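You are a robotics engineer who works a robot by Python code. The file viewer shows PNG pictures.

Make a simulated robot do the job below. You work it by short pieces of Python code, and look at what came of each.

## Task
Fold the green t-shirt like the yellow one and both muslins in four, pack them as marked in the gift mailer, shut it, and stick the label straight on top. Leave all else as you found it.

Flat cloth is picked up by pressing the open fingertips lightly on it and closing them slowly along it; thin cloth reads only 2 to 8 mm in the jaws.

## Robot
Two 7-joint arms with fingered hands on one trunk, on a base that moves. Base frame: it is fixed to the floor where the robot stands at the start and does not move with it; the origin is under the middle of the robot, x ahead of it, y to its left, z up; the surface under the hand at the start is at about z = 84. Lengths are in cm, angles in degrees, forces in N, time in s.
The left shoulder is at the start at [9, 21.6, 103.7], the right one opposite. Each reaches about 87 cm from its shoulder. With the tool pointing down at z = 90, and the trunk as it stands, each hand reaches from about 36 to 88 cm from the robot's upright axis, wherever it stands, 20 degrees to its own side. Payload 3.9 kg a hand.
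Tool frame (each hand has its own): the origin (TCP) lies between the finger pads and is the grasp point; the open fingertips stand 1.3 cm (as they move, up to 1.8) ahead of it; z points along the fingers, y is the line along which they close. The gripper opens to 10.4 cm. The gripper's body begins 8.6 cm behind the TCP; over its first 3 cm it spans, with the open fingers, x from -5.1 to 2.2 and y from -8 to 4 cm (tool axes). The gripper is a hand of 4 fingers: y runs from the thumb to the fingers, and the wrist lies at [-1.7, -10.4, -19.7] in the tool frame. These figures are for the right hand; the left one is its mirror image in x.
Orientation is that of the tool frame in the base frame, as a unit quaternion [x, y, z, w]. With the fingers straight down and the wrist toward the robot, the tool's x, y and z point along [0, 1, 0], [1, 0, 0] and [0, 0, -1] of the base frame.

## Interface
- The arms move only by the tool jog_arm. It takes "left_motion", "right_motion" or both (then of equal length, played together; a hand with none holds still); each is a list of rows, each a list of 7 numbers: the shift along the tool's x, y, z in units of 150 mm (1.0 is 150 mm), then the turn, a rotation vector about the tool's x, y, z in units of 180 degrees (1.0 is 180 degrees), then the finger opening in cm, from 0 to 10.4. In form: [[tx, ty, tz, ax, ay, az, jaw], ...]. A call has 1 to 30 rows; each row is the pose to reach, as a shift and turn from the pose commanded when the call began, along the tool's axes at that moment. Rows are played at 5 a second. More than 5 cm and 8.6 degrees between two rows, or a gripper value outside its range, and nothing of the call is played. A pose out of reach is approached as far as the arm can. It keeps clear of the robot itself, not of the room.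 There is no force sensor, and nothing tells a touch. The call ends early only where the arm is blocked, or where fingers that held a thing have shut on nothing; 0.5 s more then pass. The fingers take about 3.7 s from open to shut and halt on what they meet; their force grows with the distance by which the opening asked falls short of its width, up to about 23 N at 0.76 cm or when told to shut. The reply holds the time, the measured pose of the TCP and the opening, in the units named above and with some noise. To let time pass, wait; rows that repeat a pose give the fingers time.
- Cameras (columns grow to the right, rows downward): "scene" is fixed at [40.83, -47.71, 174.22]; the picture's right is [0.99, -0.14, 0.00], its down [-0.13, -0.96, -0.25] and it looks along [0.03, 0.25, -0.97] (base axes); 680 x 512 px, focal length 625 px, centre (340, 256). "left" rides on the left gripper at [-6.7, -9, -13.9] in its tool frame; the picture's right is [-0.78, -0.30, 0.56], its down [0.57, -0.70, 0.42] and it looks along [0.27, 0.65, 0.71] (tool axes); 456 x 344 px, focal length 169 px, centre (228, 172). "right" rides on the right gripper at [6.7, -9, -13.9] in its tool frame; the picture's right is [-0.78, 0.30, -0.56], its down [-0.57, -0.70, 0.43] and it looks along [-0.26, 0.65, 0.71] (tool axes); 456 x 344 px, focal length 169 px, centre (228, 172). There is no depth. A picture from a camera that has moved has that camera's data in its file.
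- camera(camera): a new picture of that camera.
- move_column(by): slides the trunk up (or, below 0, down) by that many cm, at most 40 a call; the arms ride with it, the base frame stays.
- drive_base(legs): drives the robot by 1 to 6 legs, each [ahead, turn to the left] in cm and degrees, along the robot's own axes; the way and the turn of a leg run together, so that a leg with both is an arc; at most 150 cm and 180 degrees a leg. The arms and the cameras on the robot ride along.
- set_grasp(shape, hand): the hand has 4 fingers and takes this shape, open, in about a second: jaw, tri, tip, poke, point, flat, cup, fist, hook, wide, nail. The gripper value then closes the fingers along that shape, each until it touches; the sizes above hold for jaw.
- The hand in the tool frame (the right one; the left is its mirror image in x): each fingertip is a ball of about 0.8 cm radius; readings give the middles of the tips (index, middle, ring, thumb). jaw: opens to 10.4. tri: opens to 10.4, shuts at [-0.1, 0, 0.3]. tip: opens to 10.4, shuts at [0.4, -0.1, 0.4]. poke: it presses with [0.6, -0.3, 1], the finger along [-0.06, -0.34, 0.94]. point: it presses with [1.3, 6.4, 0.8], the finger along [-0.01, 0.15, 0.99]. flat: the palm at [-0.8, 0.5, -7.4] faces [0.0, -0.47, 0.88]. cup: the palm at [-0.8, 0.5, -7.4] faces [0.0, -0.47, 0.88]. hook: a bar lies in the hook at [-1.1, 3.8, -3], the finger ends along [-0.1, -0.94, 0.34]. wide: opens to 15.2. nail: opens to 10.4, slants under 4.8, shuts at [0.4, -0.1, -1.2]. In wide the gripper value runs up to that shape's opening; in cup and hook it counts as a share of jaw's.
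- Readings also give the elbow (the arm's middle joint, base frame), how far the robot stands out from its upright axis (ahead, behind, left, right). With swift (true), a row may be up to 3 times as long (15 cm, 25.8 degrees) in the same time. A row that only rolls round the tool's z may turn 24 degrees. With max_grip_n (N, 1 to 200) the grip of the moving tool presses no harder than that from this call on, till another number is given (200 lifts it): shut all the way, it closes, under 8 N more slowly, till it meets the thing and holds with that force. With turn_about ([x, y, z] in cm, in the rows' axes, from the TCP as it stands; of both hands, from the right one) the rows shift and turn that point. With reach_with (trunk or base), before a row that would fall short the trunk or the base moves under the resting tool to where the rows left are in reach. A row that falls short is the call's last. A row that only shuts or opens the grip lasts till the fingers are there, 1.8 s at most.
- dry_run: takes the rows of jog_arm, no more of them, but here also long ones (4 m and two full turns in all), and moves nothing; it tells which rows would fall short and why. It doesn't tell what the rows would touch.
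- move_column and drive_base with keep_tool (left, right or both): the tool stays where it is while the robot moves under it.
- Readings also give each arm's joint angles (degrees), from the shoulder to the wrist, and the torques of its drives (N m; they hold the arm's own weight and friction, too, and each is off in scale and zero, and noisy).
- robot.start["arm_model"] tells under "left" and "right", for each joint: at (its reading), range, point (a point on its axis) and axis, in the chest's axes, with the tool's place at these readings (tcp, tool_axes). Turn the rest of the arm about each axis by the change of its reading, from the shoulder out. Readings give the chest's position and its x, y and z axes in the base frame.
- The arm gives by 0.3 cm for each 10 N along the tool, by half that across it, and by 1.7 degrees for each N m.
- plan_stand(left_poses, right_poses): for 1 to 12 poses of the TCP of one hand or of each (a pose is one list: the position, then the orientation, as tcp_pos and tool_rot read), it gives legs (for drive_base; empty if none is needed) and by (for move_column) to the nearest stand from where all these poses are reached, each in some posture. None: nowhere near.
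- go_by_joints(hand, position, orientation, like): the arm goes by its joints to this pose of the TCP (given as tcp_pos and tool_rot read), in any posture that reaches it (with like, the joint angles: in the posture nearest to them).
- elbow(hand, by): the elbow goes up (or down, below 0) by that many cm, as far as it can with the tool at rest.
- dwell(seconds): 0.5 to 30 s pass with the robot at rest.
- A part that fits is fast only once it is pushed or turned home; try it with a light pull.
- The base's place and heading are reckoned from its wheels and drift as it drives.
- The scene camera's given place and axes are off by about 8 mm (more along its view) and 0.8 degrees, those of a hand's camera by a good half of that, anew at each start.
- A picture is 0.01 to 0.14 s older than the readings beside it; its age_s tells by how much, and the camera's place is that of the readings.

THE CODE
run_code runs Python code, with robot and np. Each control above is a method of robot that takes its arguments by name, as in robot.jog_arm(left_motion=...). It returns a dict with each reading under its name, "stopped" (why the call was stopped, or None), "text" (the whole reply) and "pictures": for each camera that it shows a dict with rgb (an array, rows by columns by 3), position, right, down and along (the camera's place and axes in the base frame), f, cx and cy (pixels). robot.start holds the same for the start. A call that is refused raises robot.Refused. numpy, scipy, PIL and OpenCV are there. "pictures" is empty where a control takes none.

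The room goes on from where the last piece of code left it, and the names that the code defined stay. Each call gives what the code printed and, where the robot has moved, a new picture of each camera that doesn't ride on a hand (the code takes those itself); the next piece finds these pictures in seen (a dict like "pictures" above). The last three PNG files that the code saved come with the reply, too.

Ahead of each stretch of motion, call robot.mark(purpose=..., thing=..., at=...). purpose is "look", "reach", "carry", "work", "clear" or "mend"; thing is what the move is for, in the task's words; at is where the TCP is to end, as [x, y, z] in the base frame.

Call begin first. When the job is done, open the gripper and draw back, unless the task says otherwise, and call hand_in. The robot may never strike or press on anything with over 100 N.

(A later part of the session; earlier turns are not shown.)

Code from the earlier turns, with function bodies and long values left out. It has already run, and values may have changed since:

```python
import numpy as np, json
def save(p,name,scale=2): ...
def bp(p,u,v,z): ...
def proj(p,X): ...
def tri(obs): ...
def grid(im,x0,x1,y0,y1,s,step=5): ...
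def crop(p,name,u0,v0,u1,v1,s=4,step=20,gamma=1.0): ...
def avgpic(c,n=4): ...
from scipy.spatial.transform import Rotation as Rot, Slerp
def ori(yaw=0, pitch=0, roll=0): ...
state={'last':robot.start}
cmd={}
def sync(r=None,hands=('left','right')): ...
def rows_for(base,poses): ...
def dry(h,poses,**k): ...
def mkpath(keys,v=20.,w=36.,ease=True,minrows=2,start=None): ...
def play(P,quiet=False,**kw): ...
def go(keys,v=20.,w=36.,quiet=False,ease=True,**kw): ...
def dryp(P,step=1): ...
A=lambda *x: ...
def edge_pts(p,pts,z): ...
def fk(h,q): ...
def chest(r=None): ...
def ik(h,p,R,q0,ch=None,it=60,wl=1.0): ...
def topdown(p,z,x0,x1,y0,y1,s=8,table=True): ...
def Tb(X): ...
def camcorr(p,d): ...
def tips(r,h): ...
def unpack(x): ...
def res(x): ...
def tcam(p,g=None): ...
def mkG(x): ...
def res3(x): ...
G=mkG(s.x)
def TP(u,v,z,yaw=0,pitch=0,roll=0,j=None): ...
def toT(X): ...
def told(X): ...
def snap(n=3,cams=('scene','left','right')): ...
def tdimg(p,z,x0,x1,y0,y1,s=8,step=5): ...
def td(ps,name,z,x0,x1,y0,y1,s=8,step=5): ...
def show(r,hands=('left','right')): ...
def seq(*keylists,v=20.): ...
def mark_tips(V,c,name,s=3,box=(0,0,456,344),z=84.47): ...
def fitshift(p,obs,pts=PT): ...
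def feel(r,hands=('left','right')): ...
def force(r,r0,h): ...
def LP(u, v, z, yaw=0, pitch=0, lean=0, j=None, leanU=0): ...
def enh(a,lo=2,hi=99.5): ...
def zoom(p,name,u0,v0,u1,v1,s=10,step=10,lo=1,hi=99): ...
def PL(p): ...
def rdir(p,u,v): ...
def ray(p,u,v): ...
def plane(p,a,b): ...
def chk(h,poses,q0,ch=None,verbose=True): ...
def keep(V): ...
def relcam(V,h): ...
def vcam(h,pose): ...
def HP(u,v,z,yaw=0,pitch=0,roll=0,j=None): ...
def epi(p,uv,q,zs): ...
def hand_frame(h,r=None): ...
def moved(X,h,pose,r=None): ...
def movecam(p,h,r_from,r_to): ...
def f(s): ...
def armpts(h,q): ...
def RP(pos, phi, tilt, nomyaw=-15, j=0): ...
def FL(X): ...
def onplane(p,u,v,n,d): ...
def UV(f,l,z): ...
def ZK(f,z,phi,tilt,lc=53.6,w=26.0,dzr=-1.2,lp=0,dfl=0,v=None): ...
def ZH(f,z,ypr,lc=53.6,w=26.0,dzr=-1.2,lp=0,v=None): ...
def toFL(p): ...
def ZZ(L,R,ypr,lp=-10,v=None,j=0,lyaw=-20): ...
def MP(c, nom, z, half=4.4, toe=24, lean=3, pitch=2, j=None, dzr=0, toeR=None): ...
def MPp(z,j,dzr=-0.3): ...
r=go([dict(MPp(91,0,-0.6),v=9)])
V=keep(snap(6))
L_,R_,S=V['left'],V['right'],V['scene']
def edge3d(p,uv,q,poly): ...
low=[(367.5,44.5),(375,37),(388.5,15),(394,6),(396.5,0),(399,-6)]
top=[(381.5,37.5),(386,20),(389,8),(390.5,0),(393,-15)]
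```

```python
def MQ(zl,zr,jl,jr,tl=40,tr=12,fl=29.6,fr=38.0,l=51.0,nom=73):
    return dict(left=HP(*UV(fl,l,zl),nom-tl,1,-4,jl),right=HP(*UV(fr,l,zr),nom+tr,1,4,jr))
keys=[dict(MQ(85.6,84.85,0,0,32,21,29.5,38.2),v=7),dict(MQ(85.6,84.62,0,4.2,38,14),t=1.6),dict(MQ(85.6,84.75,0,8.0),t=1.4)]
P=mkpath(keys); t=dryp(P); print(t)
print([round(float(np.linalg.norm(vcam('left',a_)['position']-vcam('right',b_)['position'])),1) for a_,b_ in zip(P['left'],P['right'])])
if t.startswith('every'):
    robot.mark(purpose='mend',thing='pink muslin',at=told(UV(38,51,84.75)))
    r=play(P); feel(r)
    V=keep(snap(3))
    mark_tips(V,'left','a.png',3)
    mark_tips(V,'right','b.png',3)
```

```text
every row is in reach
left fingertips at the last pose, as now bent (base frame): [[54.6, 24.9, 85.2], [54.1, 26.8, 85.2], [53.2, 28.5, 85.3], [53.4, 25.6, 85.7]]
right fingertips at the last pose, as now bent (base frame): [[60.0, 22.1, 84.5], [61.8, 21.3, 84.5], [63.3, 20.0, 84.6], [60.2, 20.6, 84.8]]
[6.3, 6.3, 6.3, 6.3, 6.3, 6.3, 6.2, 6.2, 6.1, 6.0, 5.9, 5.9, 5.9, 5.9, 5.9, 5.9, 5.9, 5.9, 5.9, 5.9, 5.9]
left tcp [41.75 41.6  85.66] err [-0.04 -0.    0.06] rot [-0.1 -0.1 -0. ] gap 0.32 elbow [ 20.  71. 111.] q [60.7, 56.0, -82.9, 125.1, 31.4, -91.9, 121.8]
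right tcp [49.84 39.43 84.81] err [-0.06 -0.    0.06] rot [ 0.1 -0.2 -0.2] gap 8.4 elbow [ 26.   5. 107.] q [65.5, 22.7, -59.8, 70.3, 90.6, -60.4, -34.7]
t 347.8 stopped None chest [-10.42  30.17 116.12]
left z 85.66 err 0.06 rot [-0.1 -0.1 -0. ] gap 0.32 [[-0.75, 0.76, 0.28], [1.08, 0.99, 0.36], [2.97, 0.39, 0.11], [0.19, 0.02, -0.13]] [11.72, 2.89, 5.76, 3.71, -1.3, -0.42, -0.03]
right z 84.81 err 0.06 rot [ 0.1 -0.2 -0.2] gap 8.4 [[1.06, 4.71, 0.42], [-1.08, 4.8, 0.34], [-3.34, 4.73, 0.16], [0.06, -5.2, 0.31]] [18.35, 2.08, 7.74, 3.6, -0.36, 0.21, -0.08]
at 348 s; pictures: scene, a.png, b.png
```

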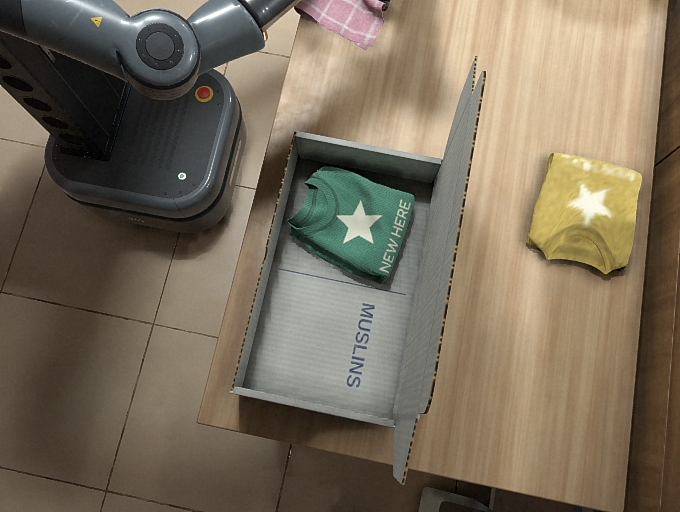

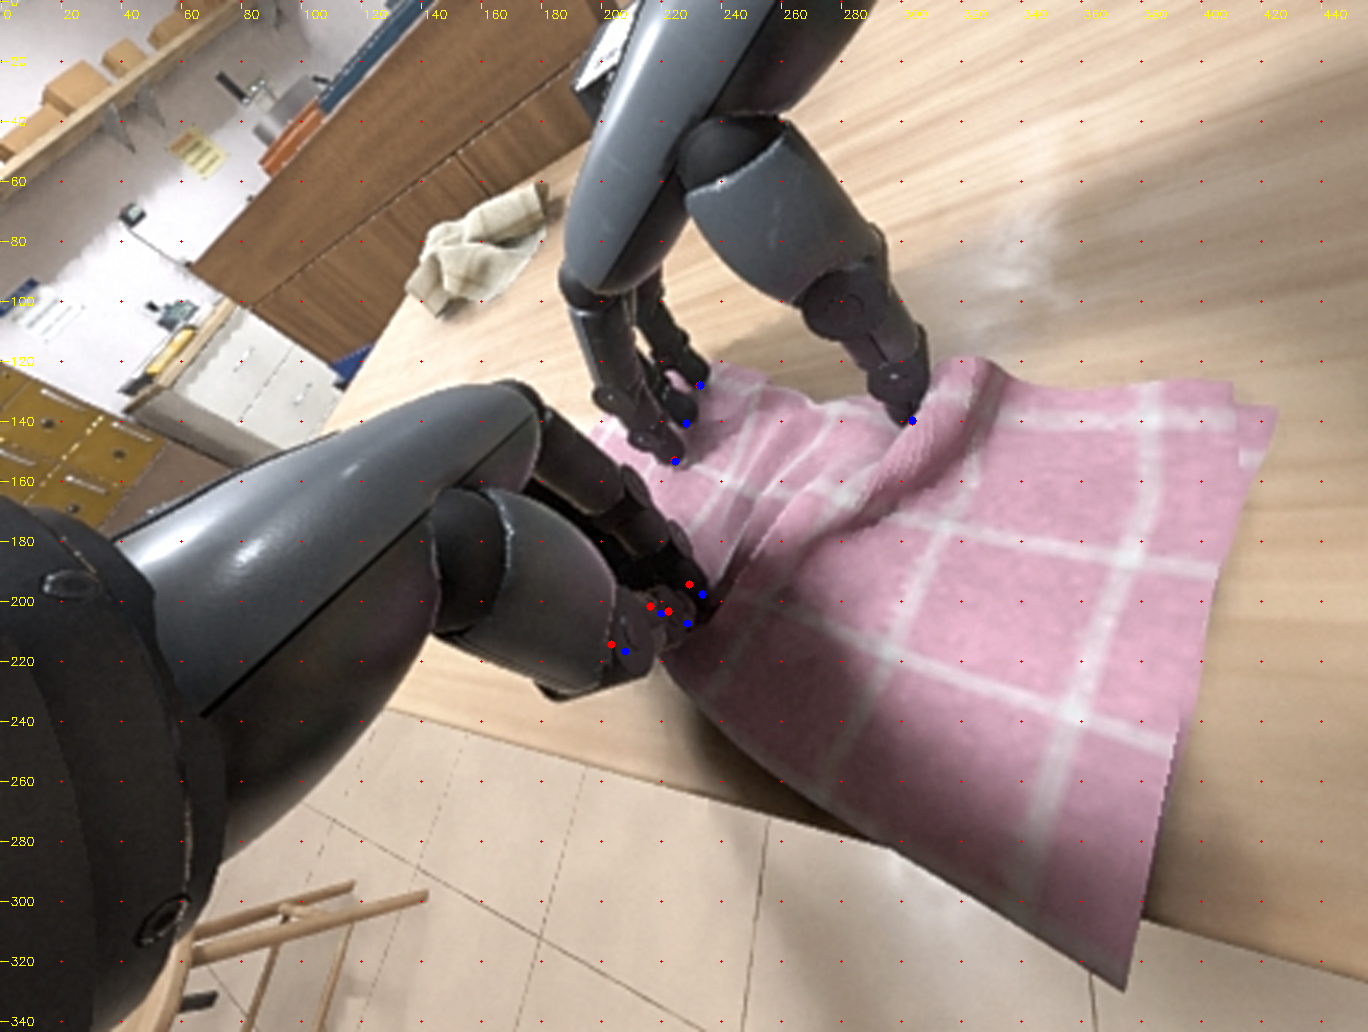

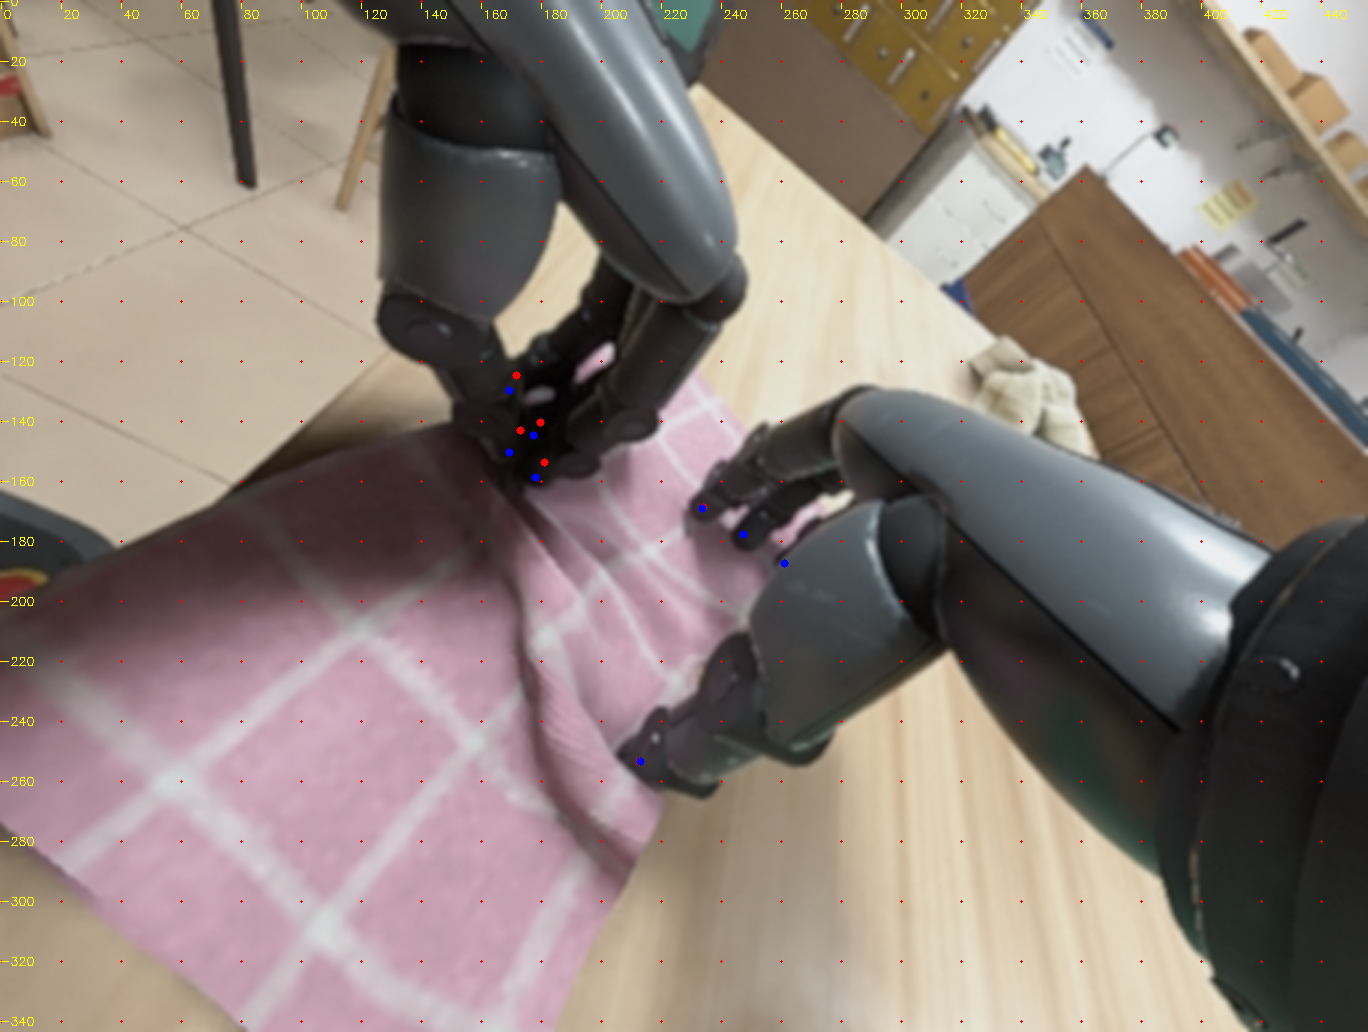

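```python
V=keep(snap(6))
td([toFL(V['left'])],'a.png',84.7,24,44,34,68,36,2)
td([toFL(V['right'])],'b.png',84.4,24,44,34,68,36,2)
print([FL(toT(x)).round(1) for x in tips(state['last'],'right')],[FL(toT(x)).round(1) for x in tips(state['last'],'left')])
```

```text
[array([36. , 55.4, 84.5]), array([38.1, 55.9, 84.5]), array([40.4, 56.2, 84.5]), array([38.8, 45.9, 84.4])] [array([30.6, 51. , 85.4]), array([29.4, 52.4, 85.2]), array([27.6, 53.3, 85.3]), array([29.4, 51.1, 85.8])]
at 348 s; pictures: a.png, b.png
```

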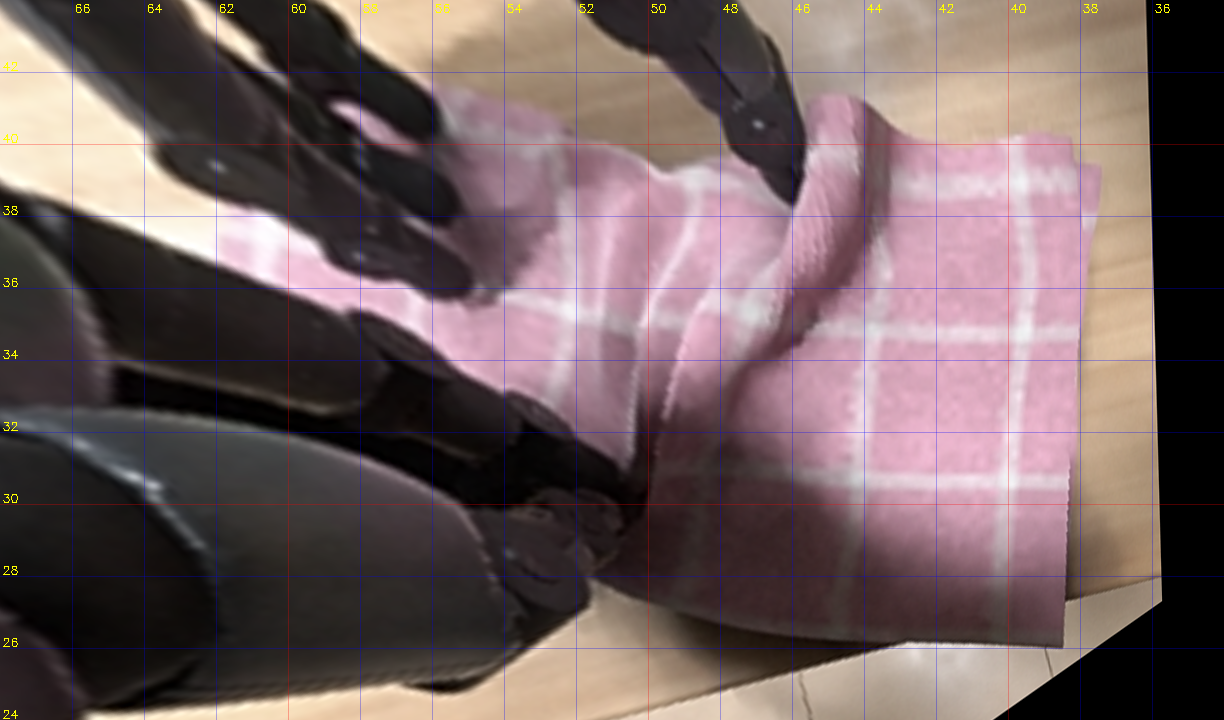

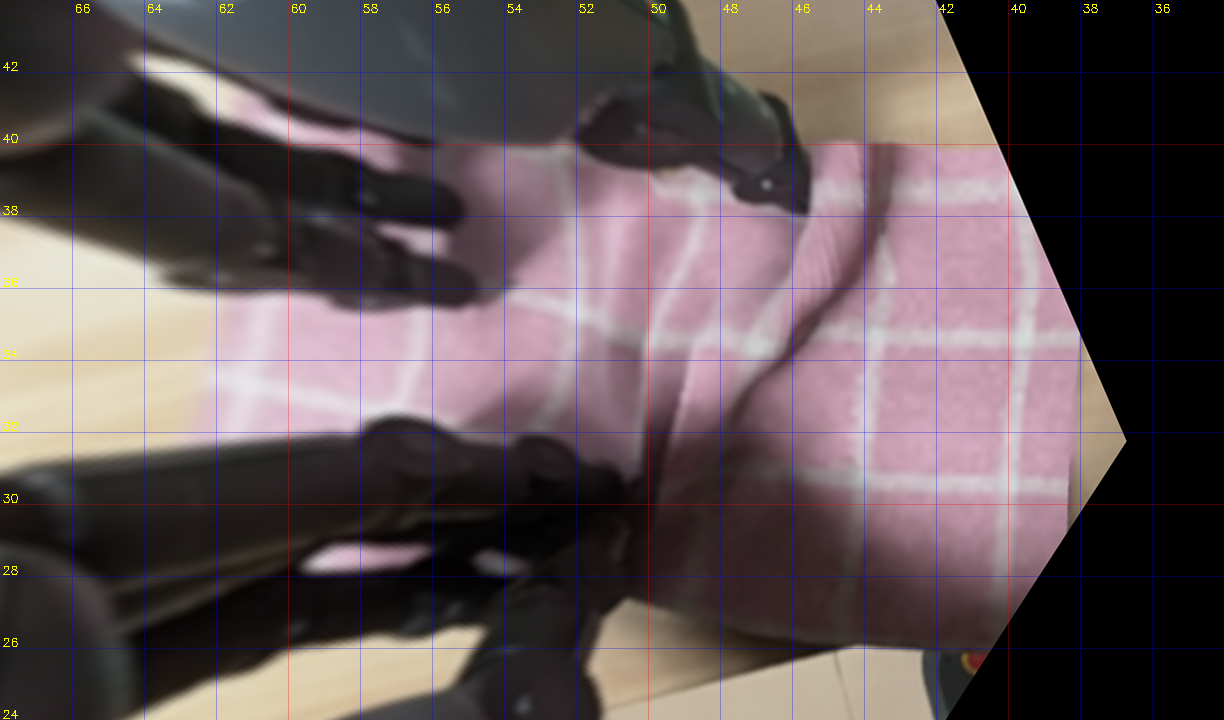

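```python
r=state['last']
def rigid(P0,c0,c1,ang):
    # move pose P0 with the rigid motion taking point c0 to c1 and turning by ang
    Rz=Rot.from_euler('z',ang,degrees=True); X=toT(P0[0]); Y=Rz.apply(X-A(c0[0],c0[1],0))+A(c1[0],c1[1],0)
    return (G['R'].inv().apply(Y-G['t']),G['R'].inv()*Rz*G['R']*P0[1],P0[2])
R0=HP(*UV(32.7,43.6,84.5),85,1,2,1.4); L0=HP(*UV(34.0,58.8,85.2),12,1,-2,4.0)
c0=toT(R0[0]); 
def swing(s):
    c1=c0*(1-s)+A(38.7,34.5,0)*s+A(2.5*np.sin(np.pi*s),0,0); ang=-75*s
    Ls=HP(*UV(34.0,58.8+min(1,s*2.5)*5.0,85.2),12+12*s,1,-2,4.0)
    Rs=HP(*UV(32.7,43.6,84.5+0.2*s),85,1,2,1.4)
    return dict(left=rigid(Ls,c0,c1,ang),right=rigid(Rs,c0,c1,ang))
ks=[swing(s) for s in (0,0.2,0.4,0.6,0.8,1)]
qL=chk('left',[k['left'] for k in ks],r['left_joint angles']); qR=chk('right',[k['right'] for k in ks],r['right_joint angles'])
# edge pinch with both hands
def EP(u,z,j,vc=34.2,half=5.2,pitch=70,spl=18):
    return dict(left=HP(u,vc+half,z+0.35,0,pitch,-spl,j),right=HP(u,vc-half,z,0,pitch,spl,j))
e=[EP(30,92,8,half=8,pitch=40),EP(29,84.3,9),EP(37.2,83.7,9),EP(34.8,85,0)]
chk('left',[k['left'] for k in e],qL); chk('right',[k['right'] for k in e],qR)
print(vcam('left',e[2]['left'])['position'],vcam('right',e[2]['right'])['position'])
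```

```text
left [48. 48. 85.] e 0.00 [ 59.  67. -81. 118.  32. -65.  94.] elbow [ 16.  75. 113.]
left [53. 48. 85.] e 0.00 [ 63.  65. -82. 106.  40. -50.  76.] elbow [ 18.  74. 114.]
left [59. 47. 85.] e 0.00 [ 68.  58. -84.  91.  54. -39.  54.] elbow [ 21.  71. 114.]
left [61. 43. 85.] e 0.00 [ 73.  50. -86.  82.  70. -35.  33.] elbow [ 23.  67. 114.]
left [61. 38. 85.] e 0.00 [ 75.  44. -85.  76.  84. -35.  12.] elbow [ 25.  64. 114.]
left [59. 33. 85.] e 0.00 [ 76.  39. -82.  74.  92. -38.  -4.] elbow [ 26.  62. 114.]
right [43. 34. 84.] e 0.00 [ 56.  41. -61. 100.  84. -56. -24.] elbow [ 22.  -5. 106.]
right [44. 34. 85.] e 0.00 [ 54.  43. -63. 105.  70. -52.  -2.] elbow [ 21.  -6. 106.]
right [44. 34. 85.] e 0.00 [ 51.  42. -64. 109.  53. -53.  21.] elbow [ 20.  -6. 104.]
right [43. 34. 85.] e 0.00 [ 47.  40. -65. 112.  37. -60.  42.] elbow [ 20.  -6. 102.]
right [41. 34. 85.] e 0.00 [ 44.  37. -66. 115.  24. -71.  60.] elbow [ 19.  -4. 100.]
right [39. 34. 85.] e 0.00 [ 43.  33. -68. 118.  15. -84.  76.] elbow [18. -3. 99.]
left [30. 42. 92.] e 0.00 [-20.  66. -41. 142. -59. -43. 109.] elbow [ -9.  78. 103.]
left [29. 39. 85.] e 0.00 [ -10.   52.  -54.  109. -116.  -60.  147.] elbow [-7. 74. 96.]
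left [37. 39. 84.] e 0.02 [  -0.   47.  -52.  100. -111.  -55.  151.] elbow [-2. 72. 95.]
left [35. 39. 85.] e 0.00 [  -5.   49.  -51.  106. -112.  -54.  148.] elbow [-4. 73. 95.]
right [30. 26. 92.] e 0.01 [ 12.  58. -73. 139. -55. -66. 105.] elbow [  3. -15.  99.]
right [29. 29. 84.] e 0.01 [  11.   44.  -80.  104. -100.  -75.  132.] elbow [  3. -10.  94.]
right [37. 29. 84.] e 0.01 [ 19.  41. -77.  95. -94. -70. 137.] elbow [ 7. -8. 94.]
right [35. 29. 85.] e 0.00 [ 17.  43. -77. 100. -94. -71. 134.] elbow [ 6. -9. 94.]
[19.78 37.11 80.72] [19.47 31.53 80.17]
at 348 s; pictures: none, as the robot has not moved
```

```python
V=snap(3)
crop(V['scene'],'s.png',0,0,680,512,2,step=40)
crop(V['left'],'l.png',0,0,456,344,3,step=40)
crop(V['right'],'r.png',0,0,456,344,3,step=40)
show(state['last'])
```

```text
left tcp [41.75 41.6  85.66] err [-0.04 -0.    0.06] rot [-0.1 -0.1 -0. ] gap 0.32 elbow [ 20.  71. 111.] q [60.7, 56.0, -82.9, 125.1, 31.4, -91.9, 121.8]
right tcp [49.84 39.43 84.81] err [-0.06 -0.    0.06] rot [ 0.1 -0.2 -0.2] gap 8.4 elbow [ 26.   5. 107.] q [65.5, 22.7, -59.8, 70.3, 90.6, -60.4, -34.7]
t 347.8 stopped None chest [-10.42  30.17 116.12]
at 348 s; pictures: s.png, l.png, r.png
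```

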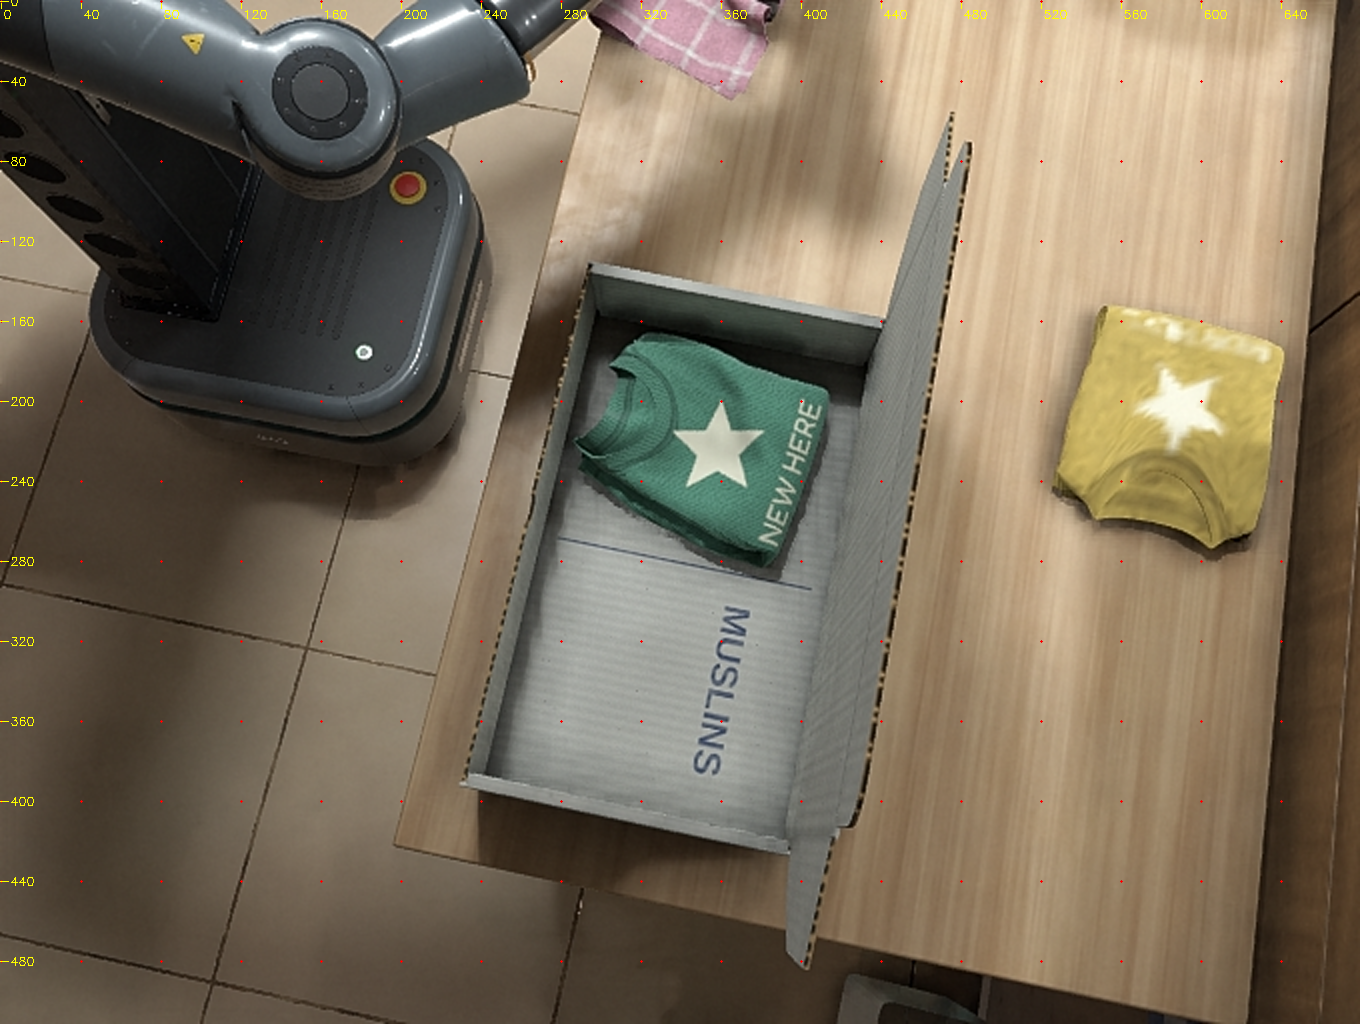

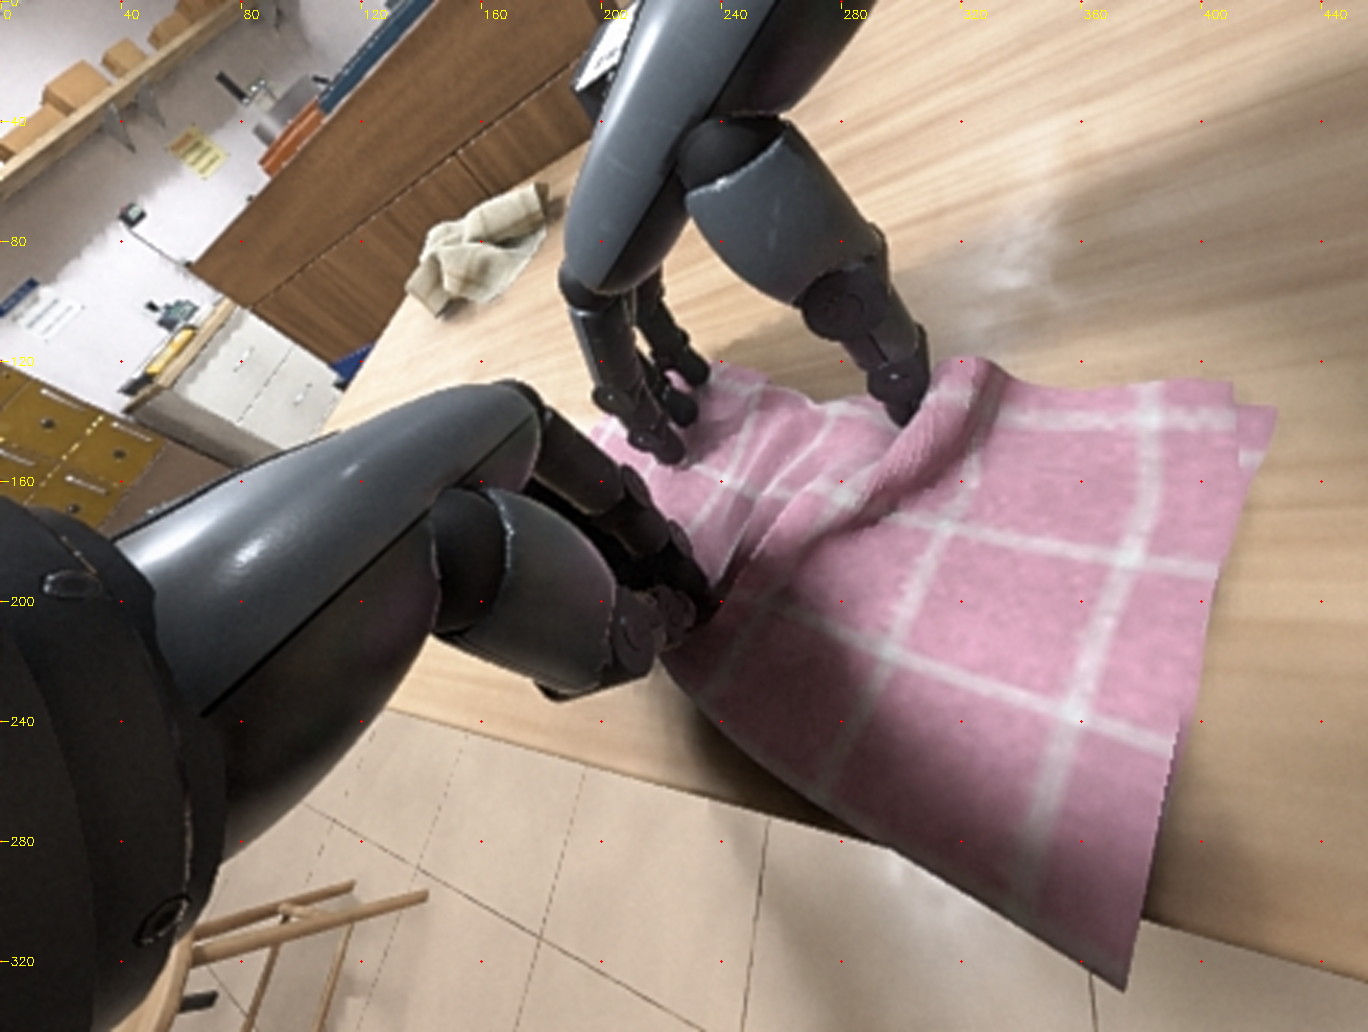

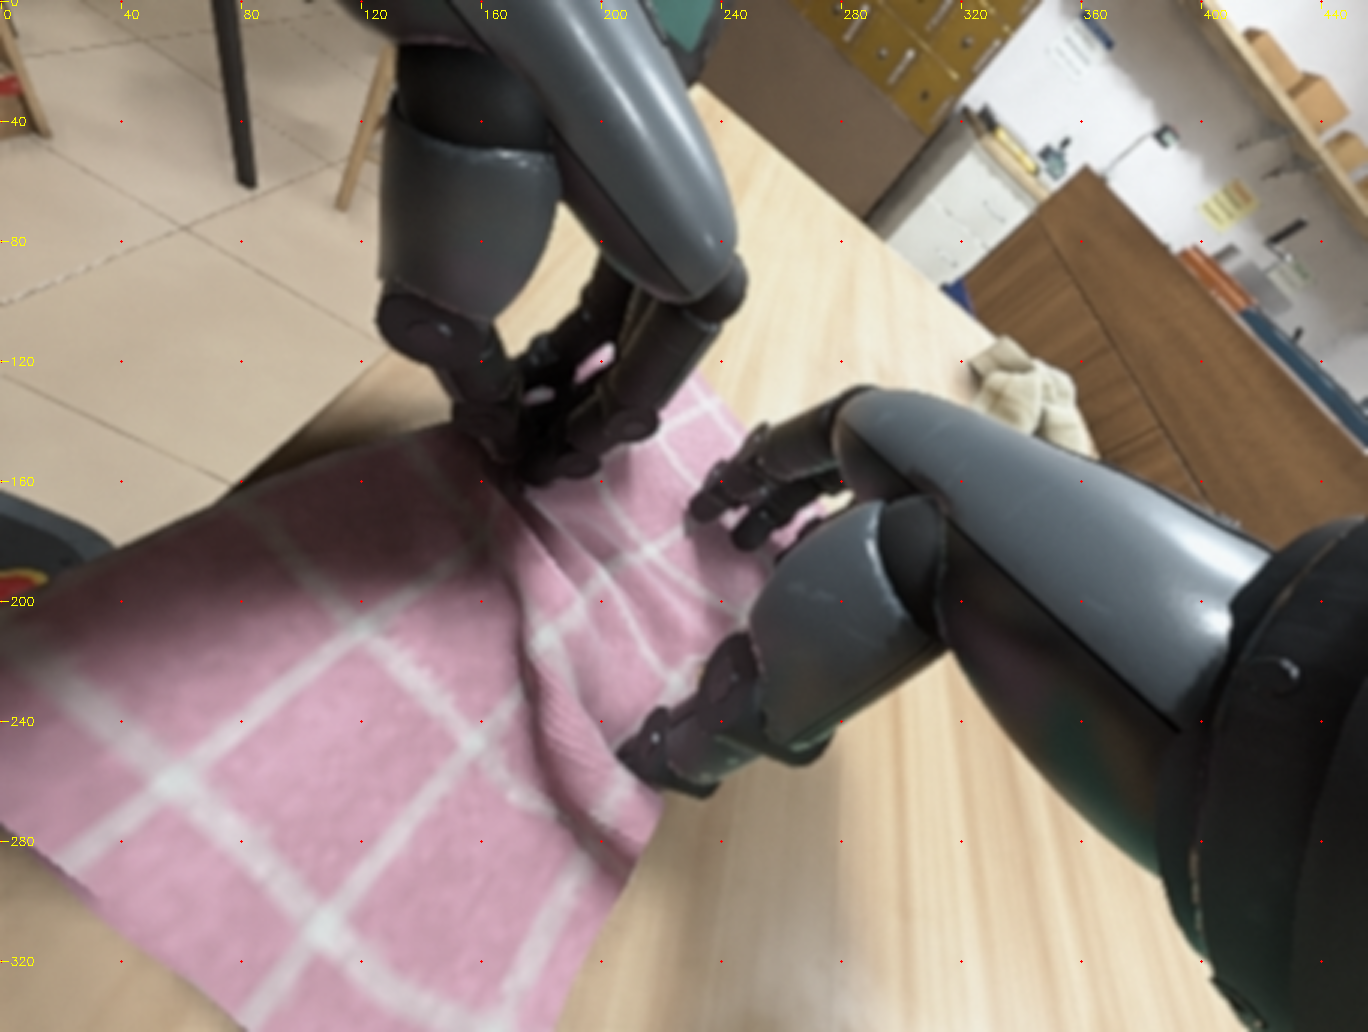

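```python
print(c0)
R0=HP(*UV(32.7,43.6,84.5),85,1,2,1.4); L0=HP(*UV(34,58.8,85.2),12,1,-2,4)
k1=[dict(left=HP(*UV(29.6,51,85.8),33,1,-2,3.0),right=HP(*UV(38,51,85.5),85,1,2,8),t=0.8),
    dict(left=HP(*UV(30.5,54,89),27,1,-2,4.0),right=HP(*UV(37,48,89),85,1,2,5),t=0.6),
    dict(left=HP(*UV(34,58.8,87.5),12,1,-2,4.0),right=HP(*UV(32.7,43.6,87.2),85,1,2,1.4),t=1.0)]
k2=[dict(left=L0,right=R0,v=6)]
ks=[swing(s) for s in (0.2,0.4,0.6,0.8,1.0)]
P=seq(k1,k2,ks,v=12); print(len(P['left'])); print(dryp(P))
for i in range(0,len(P['left']),2):
    cl=vcam('left',P['left'][i])['position']; cr=vcam('right',P['right'][i])['position']
    print(i,toT(P['left'][i][0]).round(1),toT(P['right'][i][0]).round(1),'cam d %.1f'%np.linalg.norm(cl-cr),'tcp d %.1f'%np.linalg.norm(P['left'][i][0]-P['right'][i][0]))
```

```text
[42.87 33.65 84.5 ]
31
every row is in reach
left fingertips at the last pose, as now bent (base frame): [[66.5, 10.9, 84.9], [68.2, 11.5, 84.9], [69.8, 12.6, 85.0], [67.1, 12.0, 85.3]]
right fingertips at the last pose, as now bent (base frame): [[53.0, 20.2, 84.5], [52.7, 18.0, 84.5], [52.3, 15.8, 84.6], [43.1, 20.7, 84.3]]
0 [41.8 41.6 85.6] [49.9 39.4 84.8] cam d 5.8 tcp d 8.4
2 [41.8 41.6 85.7] [49.9 39.4 85. ] cam d 5.3 tcp d 8.4
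4 [41.8 41.6 85.8] [49.9 39.4 85.5] cam d 5.0 tcp d 8.4
6 [42.7 43.2 88.2] [49.  37.8 88.2] cam d 5.7 tcp d 8.3
8 [44.2 45.  89. ] [47.3 36.1 89. ] cam d 8.3 tcp d 9.4
10 [45.9 46.5 88.7] [45.4 34.8 88.6] cam d 11.7 tcp d 11.7
12 [47.7 47.8 87.7] [43.2 33.8 87.5] cam d 15.3 tcp d 14.7
14 [48.1 48.  87.2] [42.9 33.7 86.8] cam d 15.9 tcp d 15.3
16 [48.1 48.  85.5] [42.9 33.7 84.9] cam d 15.9 tcp d 15.3
18 [48.7 48.1 85.2] [43.  33.7 84.5] cam d 16.2 tcp d 15.6
20 [53.  48.5 85.2] [43.5 33.8 84.5] cam d 18.0 tcp d 17.5
22 [58.  47.9 85.2] [43.6 33.9 84.6] cam d 20.4 tcp d 20.1
24 [60.3 44.5 85.2] [43.1 34.1 84.6] cam d 20.4 tcp d 20.2
26 [61.1 40.1 85.2] [41.7 34.3 84.6] cam d 20.3 tcp d 20.2
28 [60.1 35.6 85.2] [39.8 34.4 84.7] cam d 20.3 tcp d 20.3
30 [58.9 33.2 85.2] [38.7 34.5 84.7] cam d 20.2 tcp d 20.2
at 348 s; pictures: scene
```

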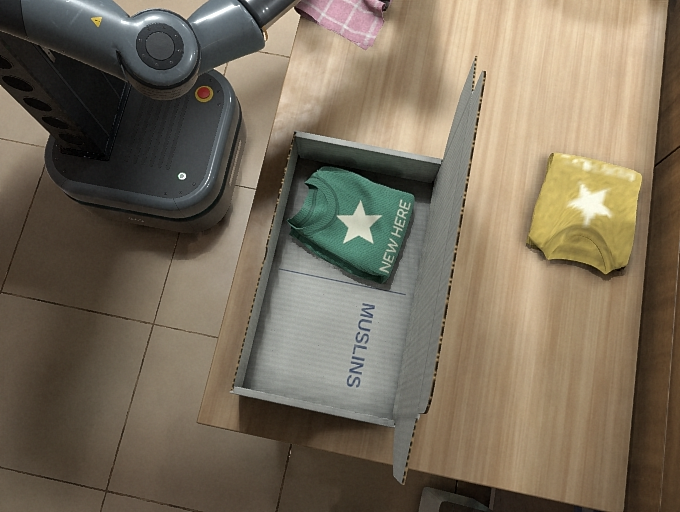

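```python
pl=cmd['left']; pr=cmd['right']
k1=[dict(left=(pl[0]+A(0,0,0.2),pl[1],3.0),right=(pr[0]+A(0,0,0.2),pr[1],8),t=0.8),
    dict(left=HP(*UV(30.0,54.5,89),27,1,-2,4.0),right=HP(*UV(37.5,48,88.5),85,1,2,5),t=0.6),
    dict(left=HP(*UV(34,58.8,87.5),12,1,-2,4.0),right=HP(*UV(32.7,43.6,87.2),85,1,2,1.4),t=1.0)]
P=mkpath(k1,v=12)
for i in range(0,len(P['left'])):
    cl=vcam('left',P['left'][i])['position']; cr=vcam('right',P['right'][i])['position']
    print(i,toT(P['left'][i][0]).round(1),toT(P['right'][i][0]).round(1),'cam d %.1f'%np.linalg.norm(cl-cr),(cl-cr).round(1))
d=dryp(P); print(d)
if d.startswith('every') and min(np.linalg.norm(vcam('left',a)['position']-vcam('right',b)['position']) for a,b in zip(P['left'],P['right']))>5.3:
    robot.mark(purpose='mend',thing='pink muslin',at=told(UV(34,58.8,85.2)))
    r=play(P)
    V=snap(3); keep(V)
    crop(V['left'],'l.png',0,0,456,344,3,step=40)
    crop(V['right'],'r.png',0,0,456,344,3,step=40)
    td([toFL(V['left']),toFL(V['right'])],'t.png',84.4,20,48,32,70,14,5)
```

```text
0 [41.8 41.6 85.6] [49.9 39.4 84.8] cam d 5.9 [-5.7  1.2  0.7]
1 [41.8 41.6 85.6] [49.9 39.4 84.8] cam d 5.9 [-5.7  1.2  0.7]
2 [41.8 41.6 85.7] [49.9 39.4 84.8] cam d 5.9 [-5.7  1.2  0.7]
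3 [41.8 41.6 85.7] [49.9 39.4 84.9] cam d 5.9 [-5.7  1.2  0.7]
4 [41.8 41.6 85.8] [49.9 39.4 85. ] cam d 5.9 [-5.7  1.2  0.7]
5 [42.  42.3 86.7] [49.7 38.8 85.9] cam d 5.9 [-5.4  2.5  0.6]
6 [42.4 43.7 88.2] [49.3 37.6 87.6] cam d 6.8 [-4.5  5.   0.4]
7 [43.1 44.9 89. ] [48.7 36.7 88.5] cam d 8.1 [-3.5  7.3  0.4]
8 [43.8 45.6 89. ] [47.9 36.1 88.5] cam d 9.1 [-2.3  8.8  0.4]
9 [44.7 46.2 88.9] [46.9 35.5 88.4] cam d 10.4 [-1.  10.3  0.3]
10 [45.6 46.9 88.7] [45.8 34.9 88.2] cam d 11.9 [ 0.6 11.9  0.3]
11 [46.7 47.4 88.3] [44.5 34.3 87.9] cam d 13.7 [ 2.5 13.5  0.3]
12 [47.7 47.9 87.7] [43.3 33.8 87.4] cam d 15.3 [ 4.3 14.7  0.2]
13 [48.1 48.  87.5] [42.9 33.7 87.2] cam d 15.9 [ 4.9 15.2  0.2]
every row is in reach
left fingertips at the last pose, as now bent (base frame): [[62.2, 28.7, 87.2], [62.6, 30.5, 87.2], [62.3, 32.4, 87.3], [61.6, 29.7, 87.6]]
right fingertips at the last pose, as now bent (base frame): [[52.7, 22.4, 87.0], [54.8, 21.6, 87.0], [56.8, 20.6, 87.1], [49.7, 13.1, 86.9]]
STOPPED time_s: 348.6
left_tcp_pos: [53.47, 25.56, 85.61]
left_tool_rot: [0.618, 0.786, -0.015, 0.034]
left_finger_gap: 1.12
left_shape: jaw
left_fingertips: [[-0.76, 1.18, 0.33], [1.04, 1.2, 0.46], [3.12, 1.23, 0.04], [0.02, -1.24, 0.23]]
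left_joint angles: [60.7, 56.0, -82.9, 125.1, 31.4, -91.9, 121.8]
left_joint torques: [12.48, 3.37, 5.96, 3.62, -1.45, -0.35, 0.07]
left_elbow: [42.19, 60.51, 110.7]
right_tcp_pos: [60.41, 20.83, 84.79]
right_tool_rot: [0.208, 0.977, 0.015, -0.031]
right_finger_gap: 7.89
right_shape: jaw
right_fingertips: [[1.06, 4.71, 0.42], [-1.15, 4.7, 0.5], [-3.34, 4.73, 0.16], [0.04, -4.98, 0.34]]
right_joint angles: [65.6, 22.6, -59.8, 70.2, 90.6, -60.5, -34.7]
right_joint torques: [17.72, 2.26, 8.25, 3.9, -0.26, 0.37, -0.17]
right_elbow: [26.19, -3.6, 107.2]
left joints allow a turn about the tool's z of: [90.0, -40.0]
right joints allow a turn about the tool's z of: [30.0, -30.0]
trunk travel left (down, up): [-61.4, 32.6]
robot x, y, heading: [0.32, 32.03, -18.9]
stands out: [67.0, 24.0, 48.0, 33.0]
chest position: [0.49, 32.03, 116.11]
chest axes: [[0.9456, -0.3254, -0.0003], [0.3254, 0.9456, -0.0002], [0.0004, 0.0001, 1.0]]
stopped in row 2 (right hand): the held thing left the tool; the commanded pose is now the measured one
left tcp [41.76 41.6  85.61] err [0. 0. 0.] rot [0. 0. 0.] gap 1.12 elbow [ 20.  71. 111.] q [60.7, 56.0, -82.9, 125.1, 31.4, -91.9, 121.8]
right tcp [49.87 39.44 84.79] err [0. 0. 0.] rot [0. 0. 0.] gap 7.89 elbow [ 26.   5. 107.] q [65.6, 22.6, -59.8, 70.2, 90.6, -60.5, -34.7]
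t 348.6 stopped stopped in row 2 (right hand): the held thing left the tool; the commanded pose is now the measured one chest [-10.38  30.18 116.11]
at 349 s; pictures: scene, l.png, r.png, t.png
```

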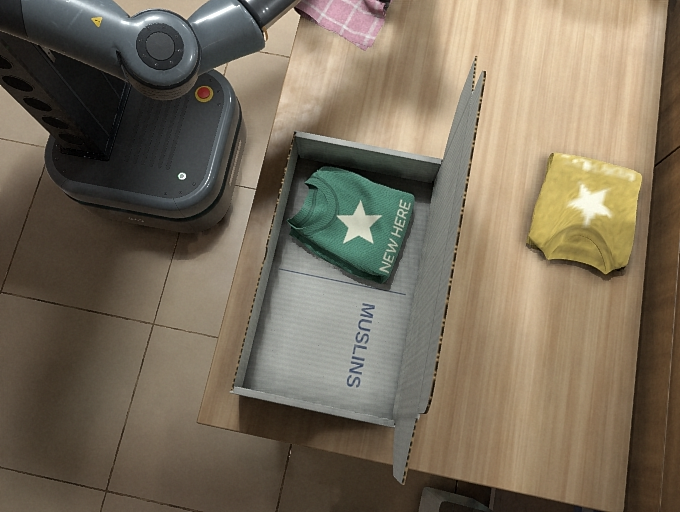

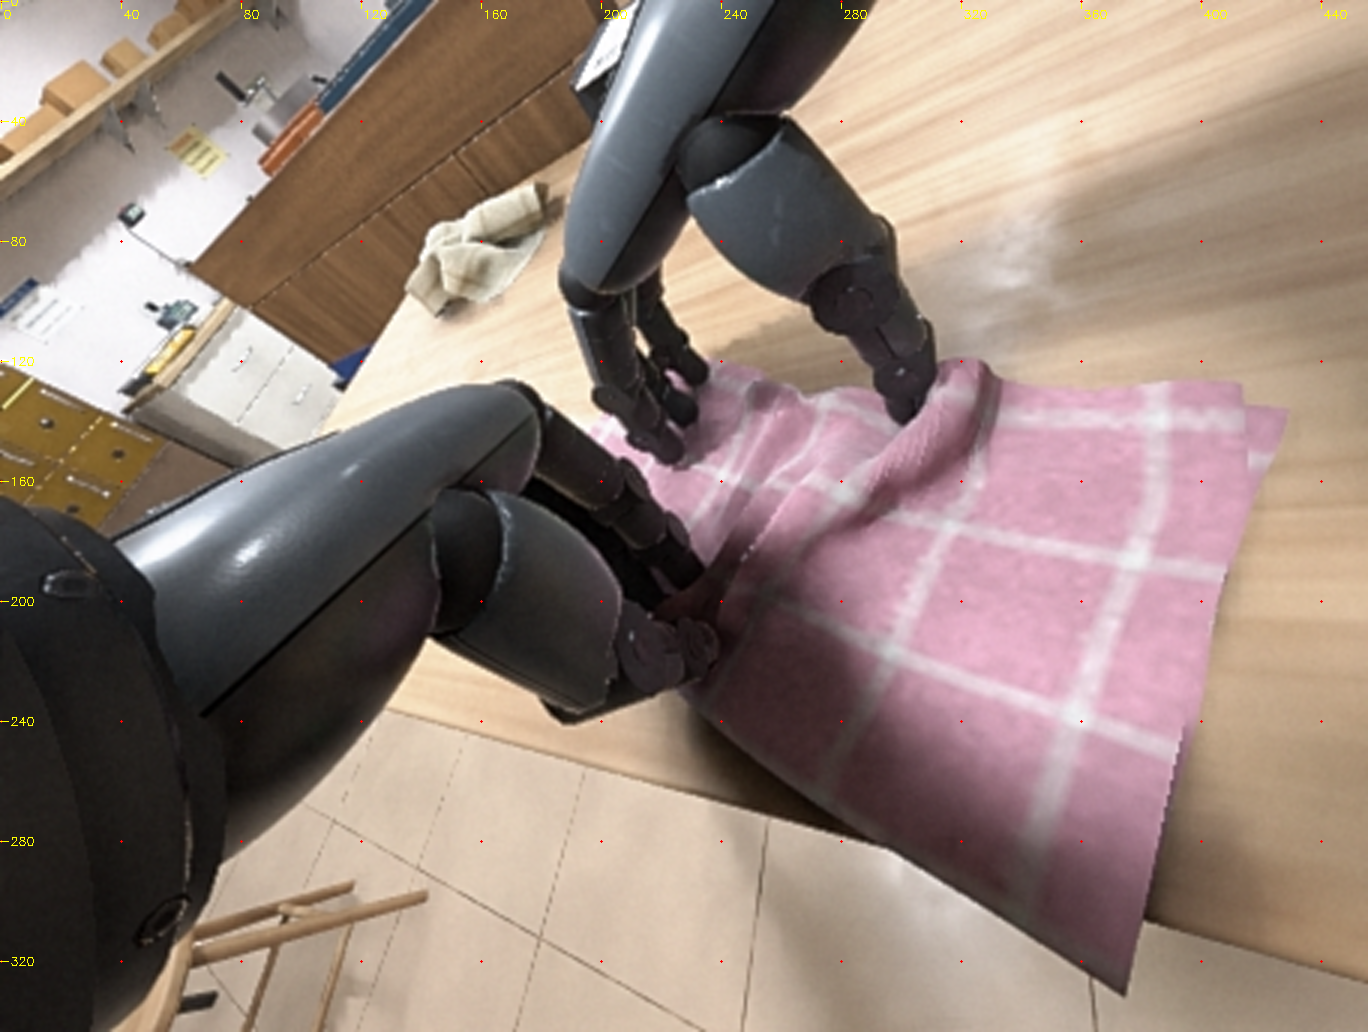

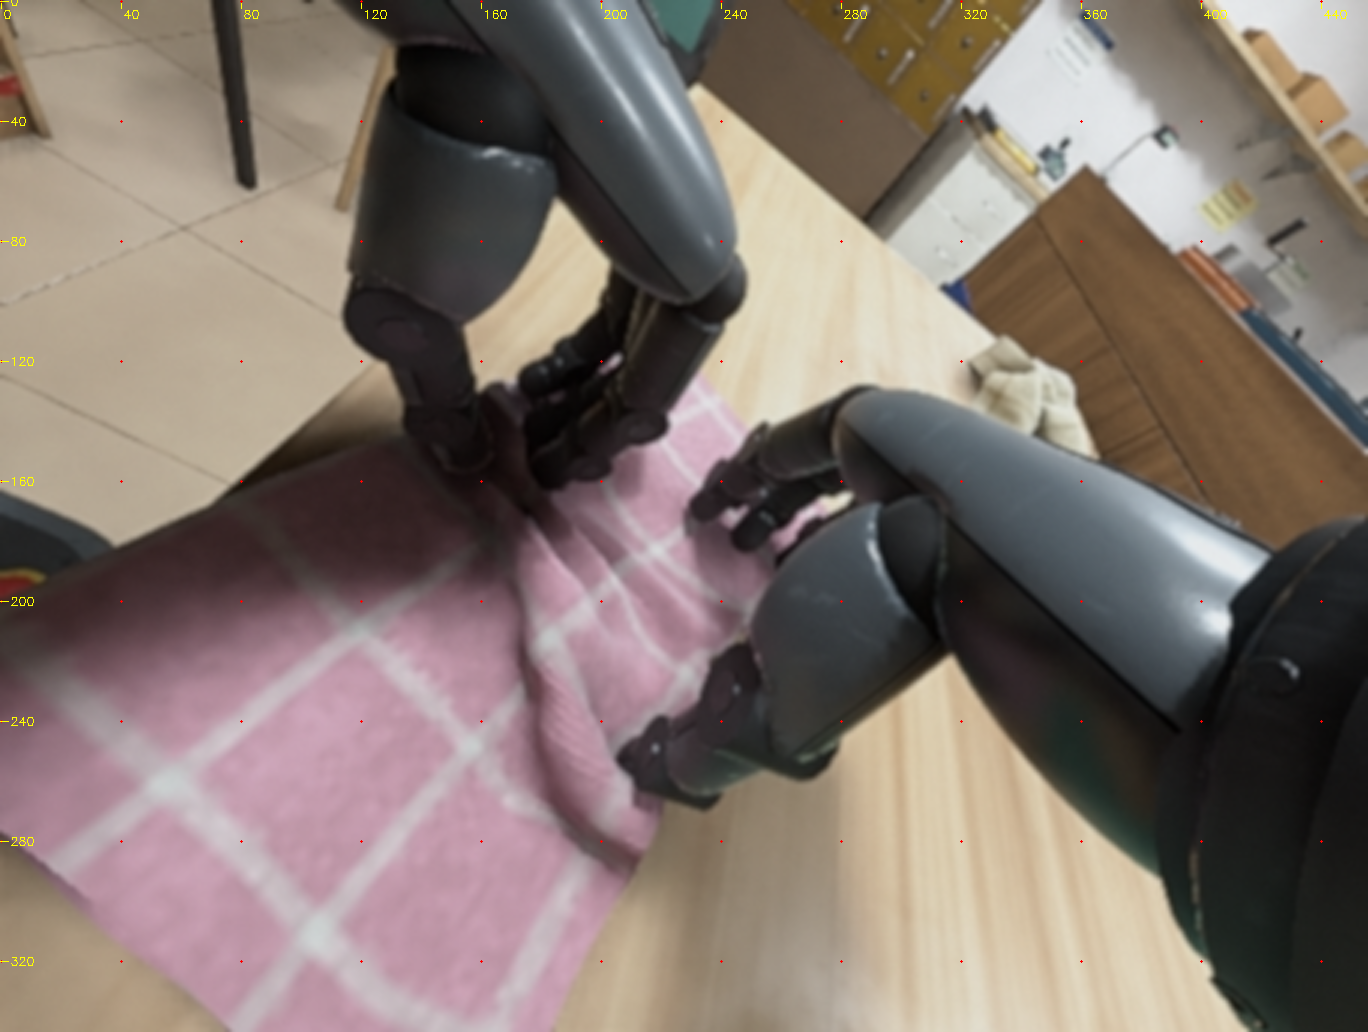

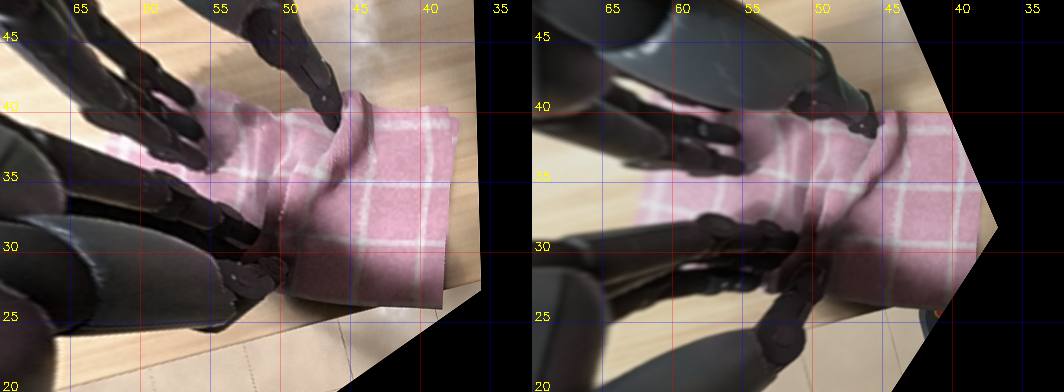

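```python
pl=cmd['left']; pr=cmd['right']; print(pl[2],pr[2])
k1=[dict(left=(pl[0]+A(0,0,0.5),pl[1],3.0),right=(pr[0]+A(0,0,0.8),pr[1],8.2),t=0.4),
    dict(left=HP(*UV(30.0,54.5,89),27,1,-2,4.0),right=HP(*UV(37.5,48,88.5),85,1,2,5.5),t=0.6),
    dict(left=HP(*UV(34,58.8,87.5),12,1,-2,4.0),right=HP(*UV(32.7,43.0,87.2),85,1,2,1.4),t=1.0)]
P=mkpath(k1,v=12)
d=dryp(P); print(d)
if d.startswith('every') and min(np.linalg.norm(vcam('left',a)['position']-vcam('right',b)['position']) for a,b in zip(P['left'],P['right']))>5.3:
    robot.mark(purpose='mend',thing='pink muslin',at=told(UV(34,58.8,85.2)))
    r=play(P)
    V=snap(3); keep(V)
    crop(V['left'],'l.png',0,0,456,344,3,step=40)
    crop(V['right'],'r.png',0,0,456,344,3,step=40)
    td([toFL(V['left']),toFL(V['right'])],'t.png',84.4,20,48,32,70,14,5)
```

```text
4.0 1.4
every row is in reach
left fingertips at the last pose, as now bent (base frame): [[62.7, 28.5, 87.1], [63.0, 30.4, 87.1], [63.2, 32.4, 87.4], [60.1, 29.6, 87.3]]
right fingertips at the last pose, as now bent (base frame): [[52.4, 22.0, 86.9], [54.5, 21.1, 86.9], [56.6, 20.2, 87.1], [49.4, 12.6, 86.8]]
left tcp [48.05 48.01 87.48] err [-0.01  0.01 -0.02] rot [0.2 0.2 0.2] gap 3.98 elbow [ 16.  75. 115.] q [62.3, 69.4, -81.0, 119.6, 35.7, -65.8, 92.8]
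right tcp [42.69 33.05 87.17] err [-0.03 -0.02 -0.03] rot [ 0.1 -0.1 -0.2] gap 1.63 elbow [ 22.  -5. 107.] q [56.9, 42.8, -59.0, 102.4, 85.8, -58.8, -22.6]
t 353.0 stopped None chest [-10.39  30.17 116.09]
at 353 s; pictures: scene, l.png, r.png, t.png
```

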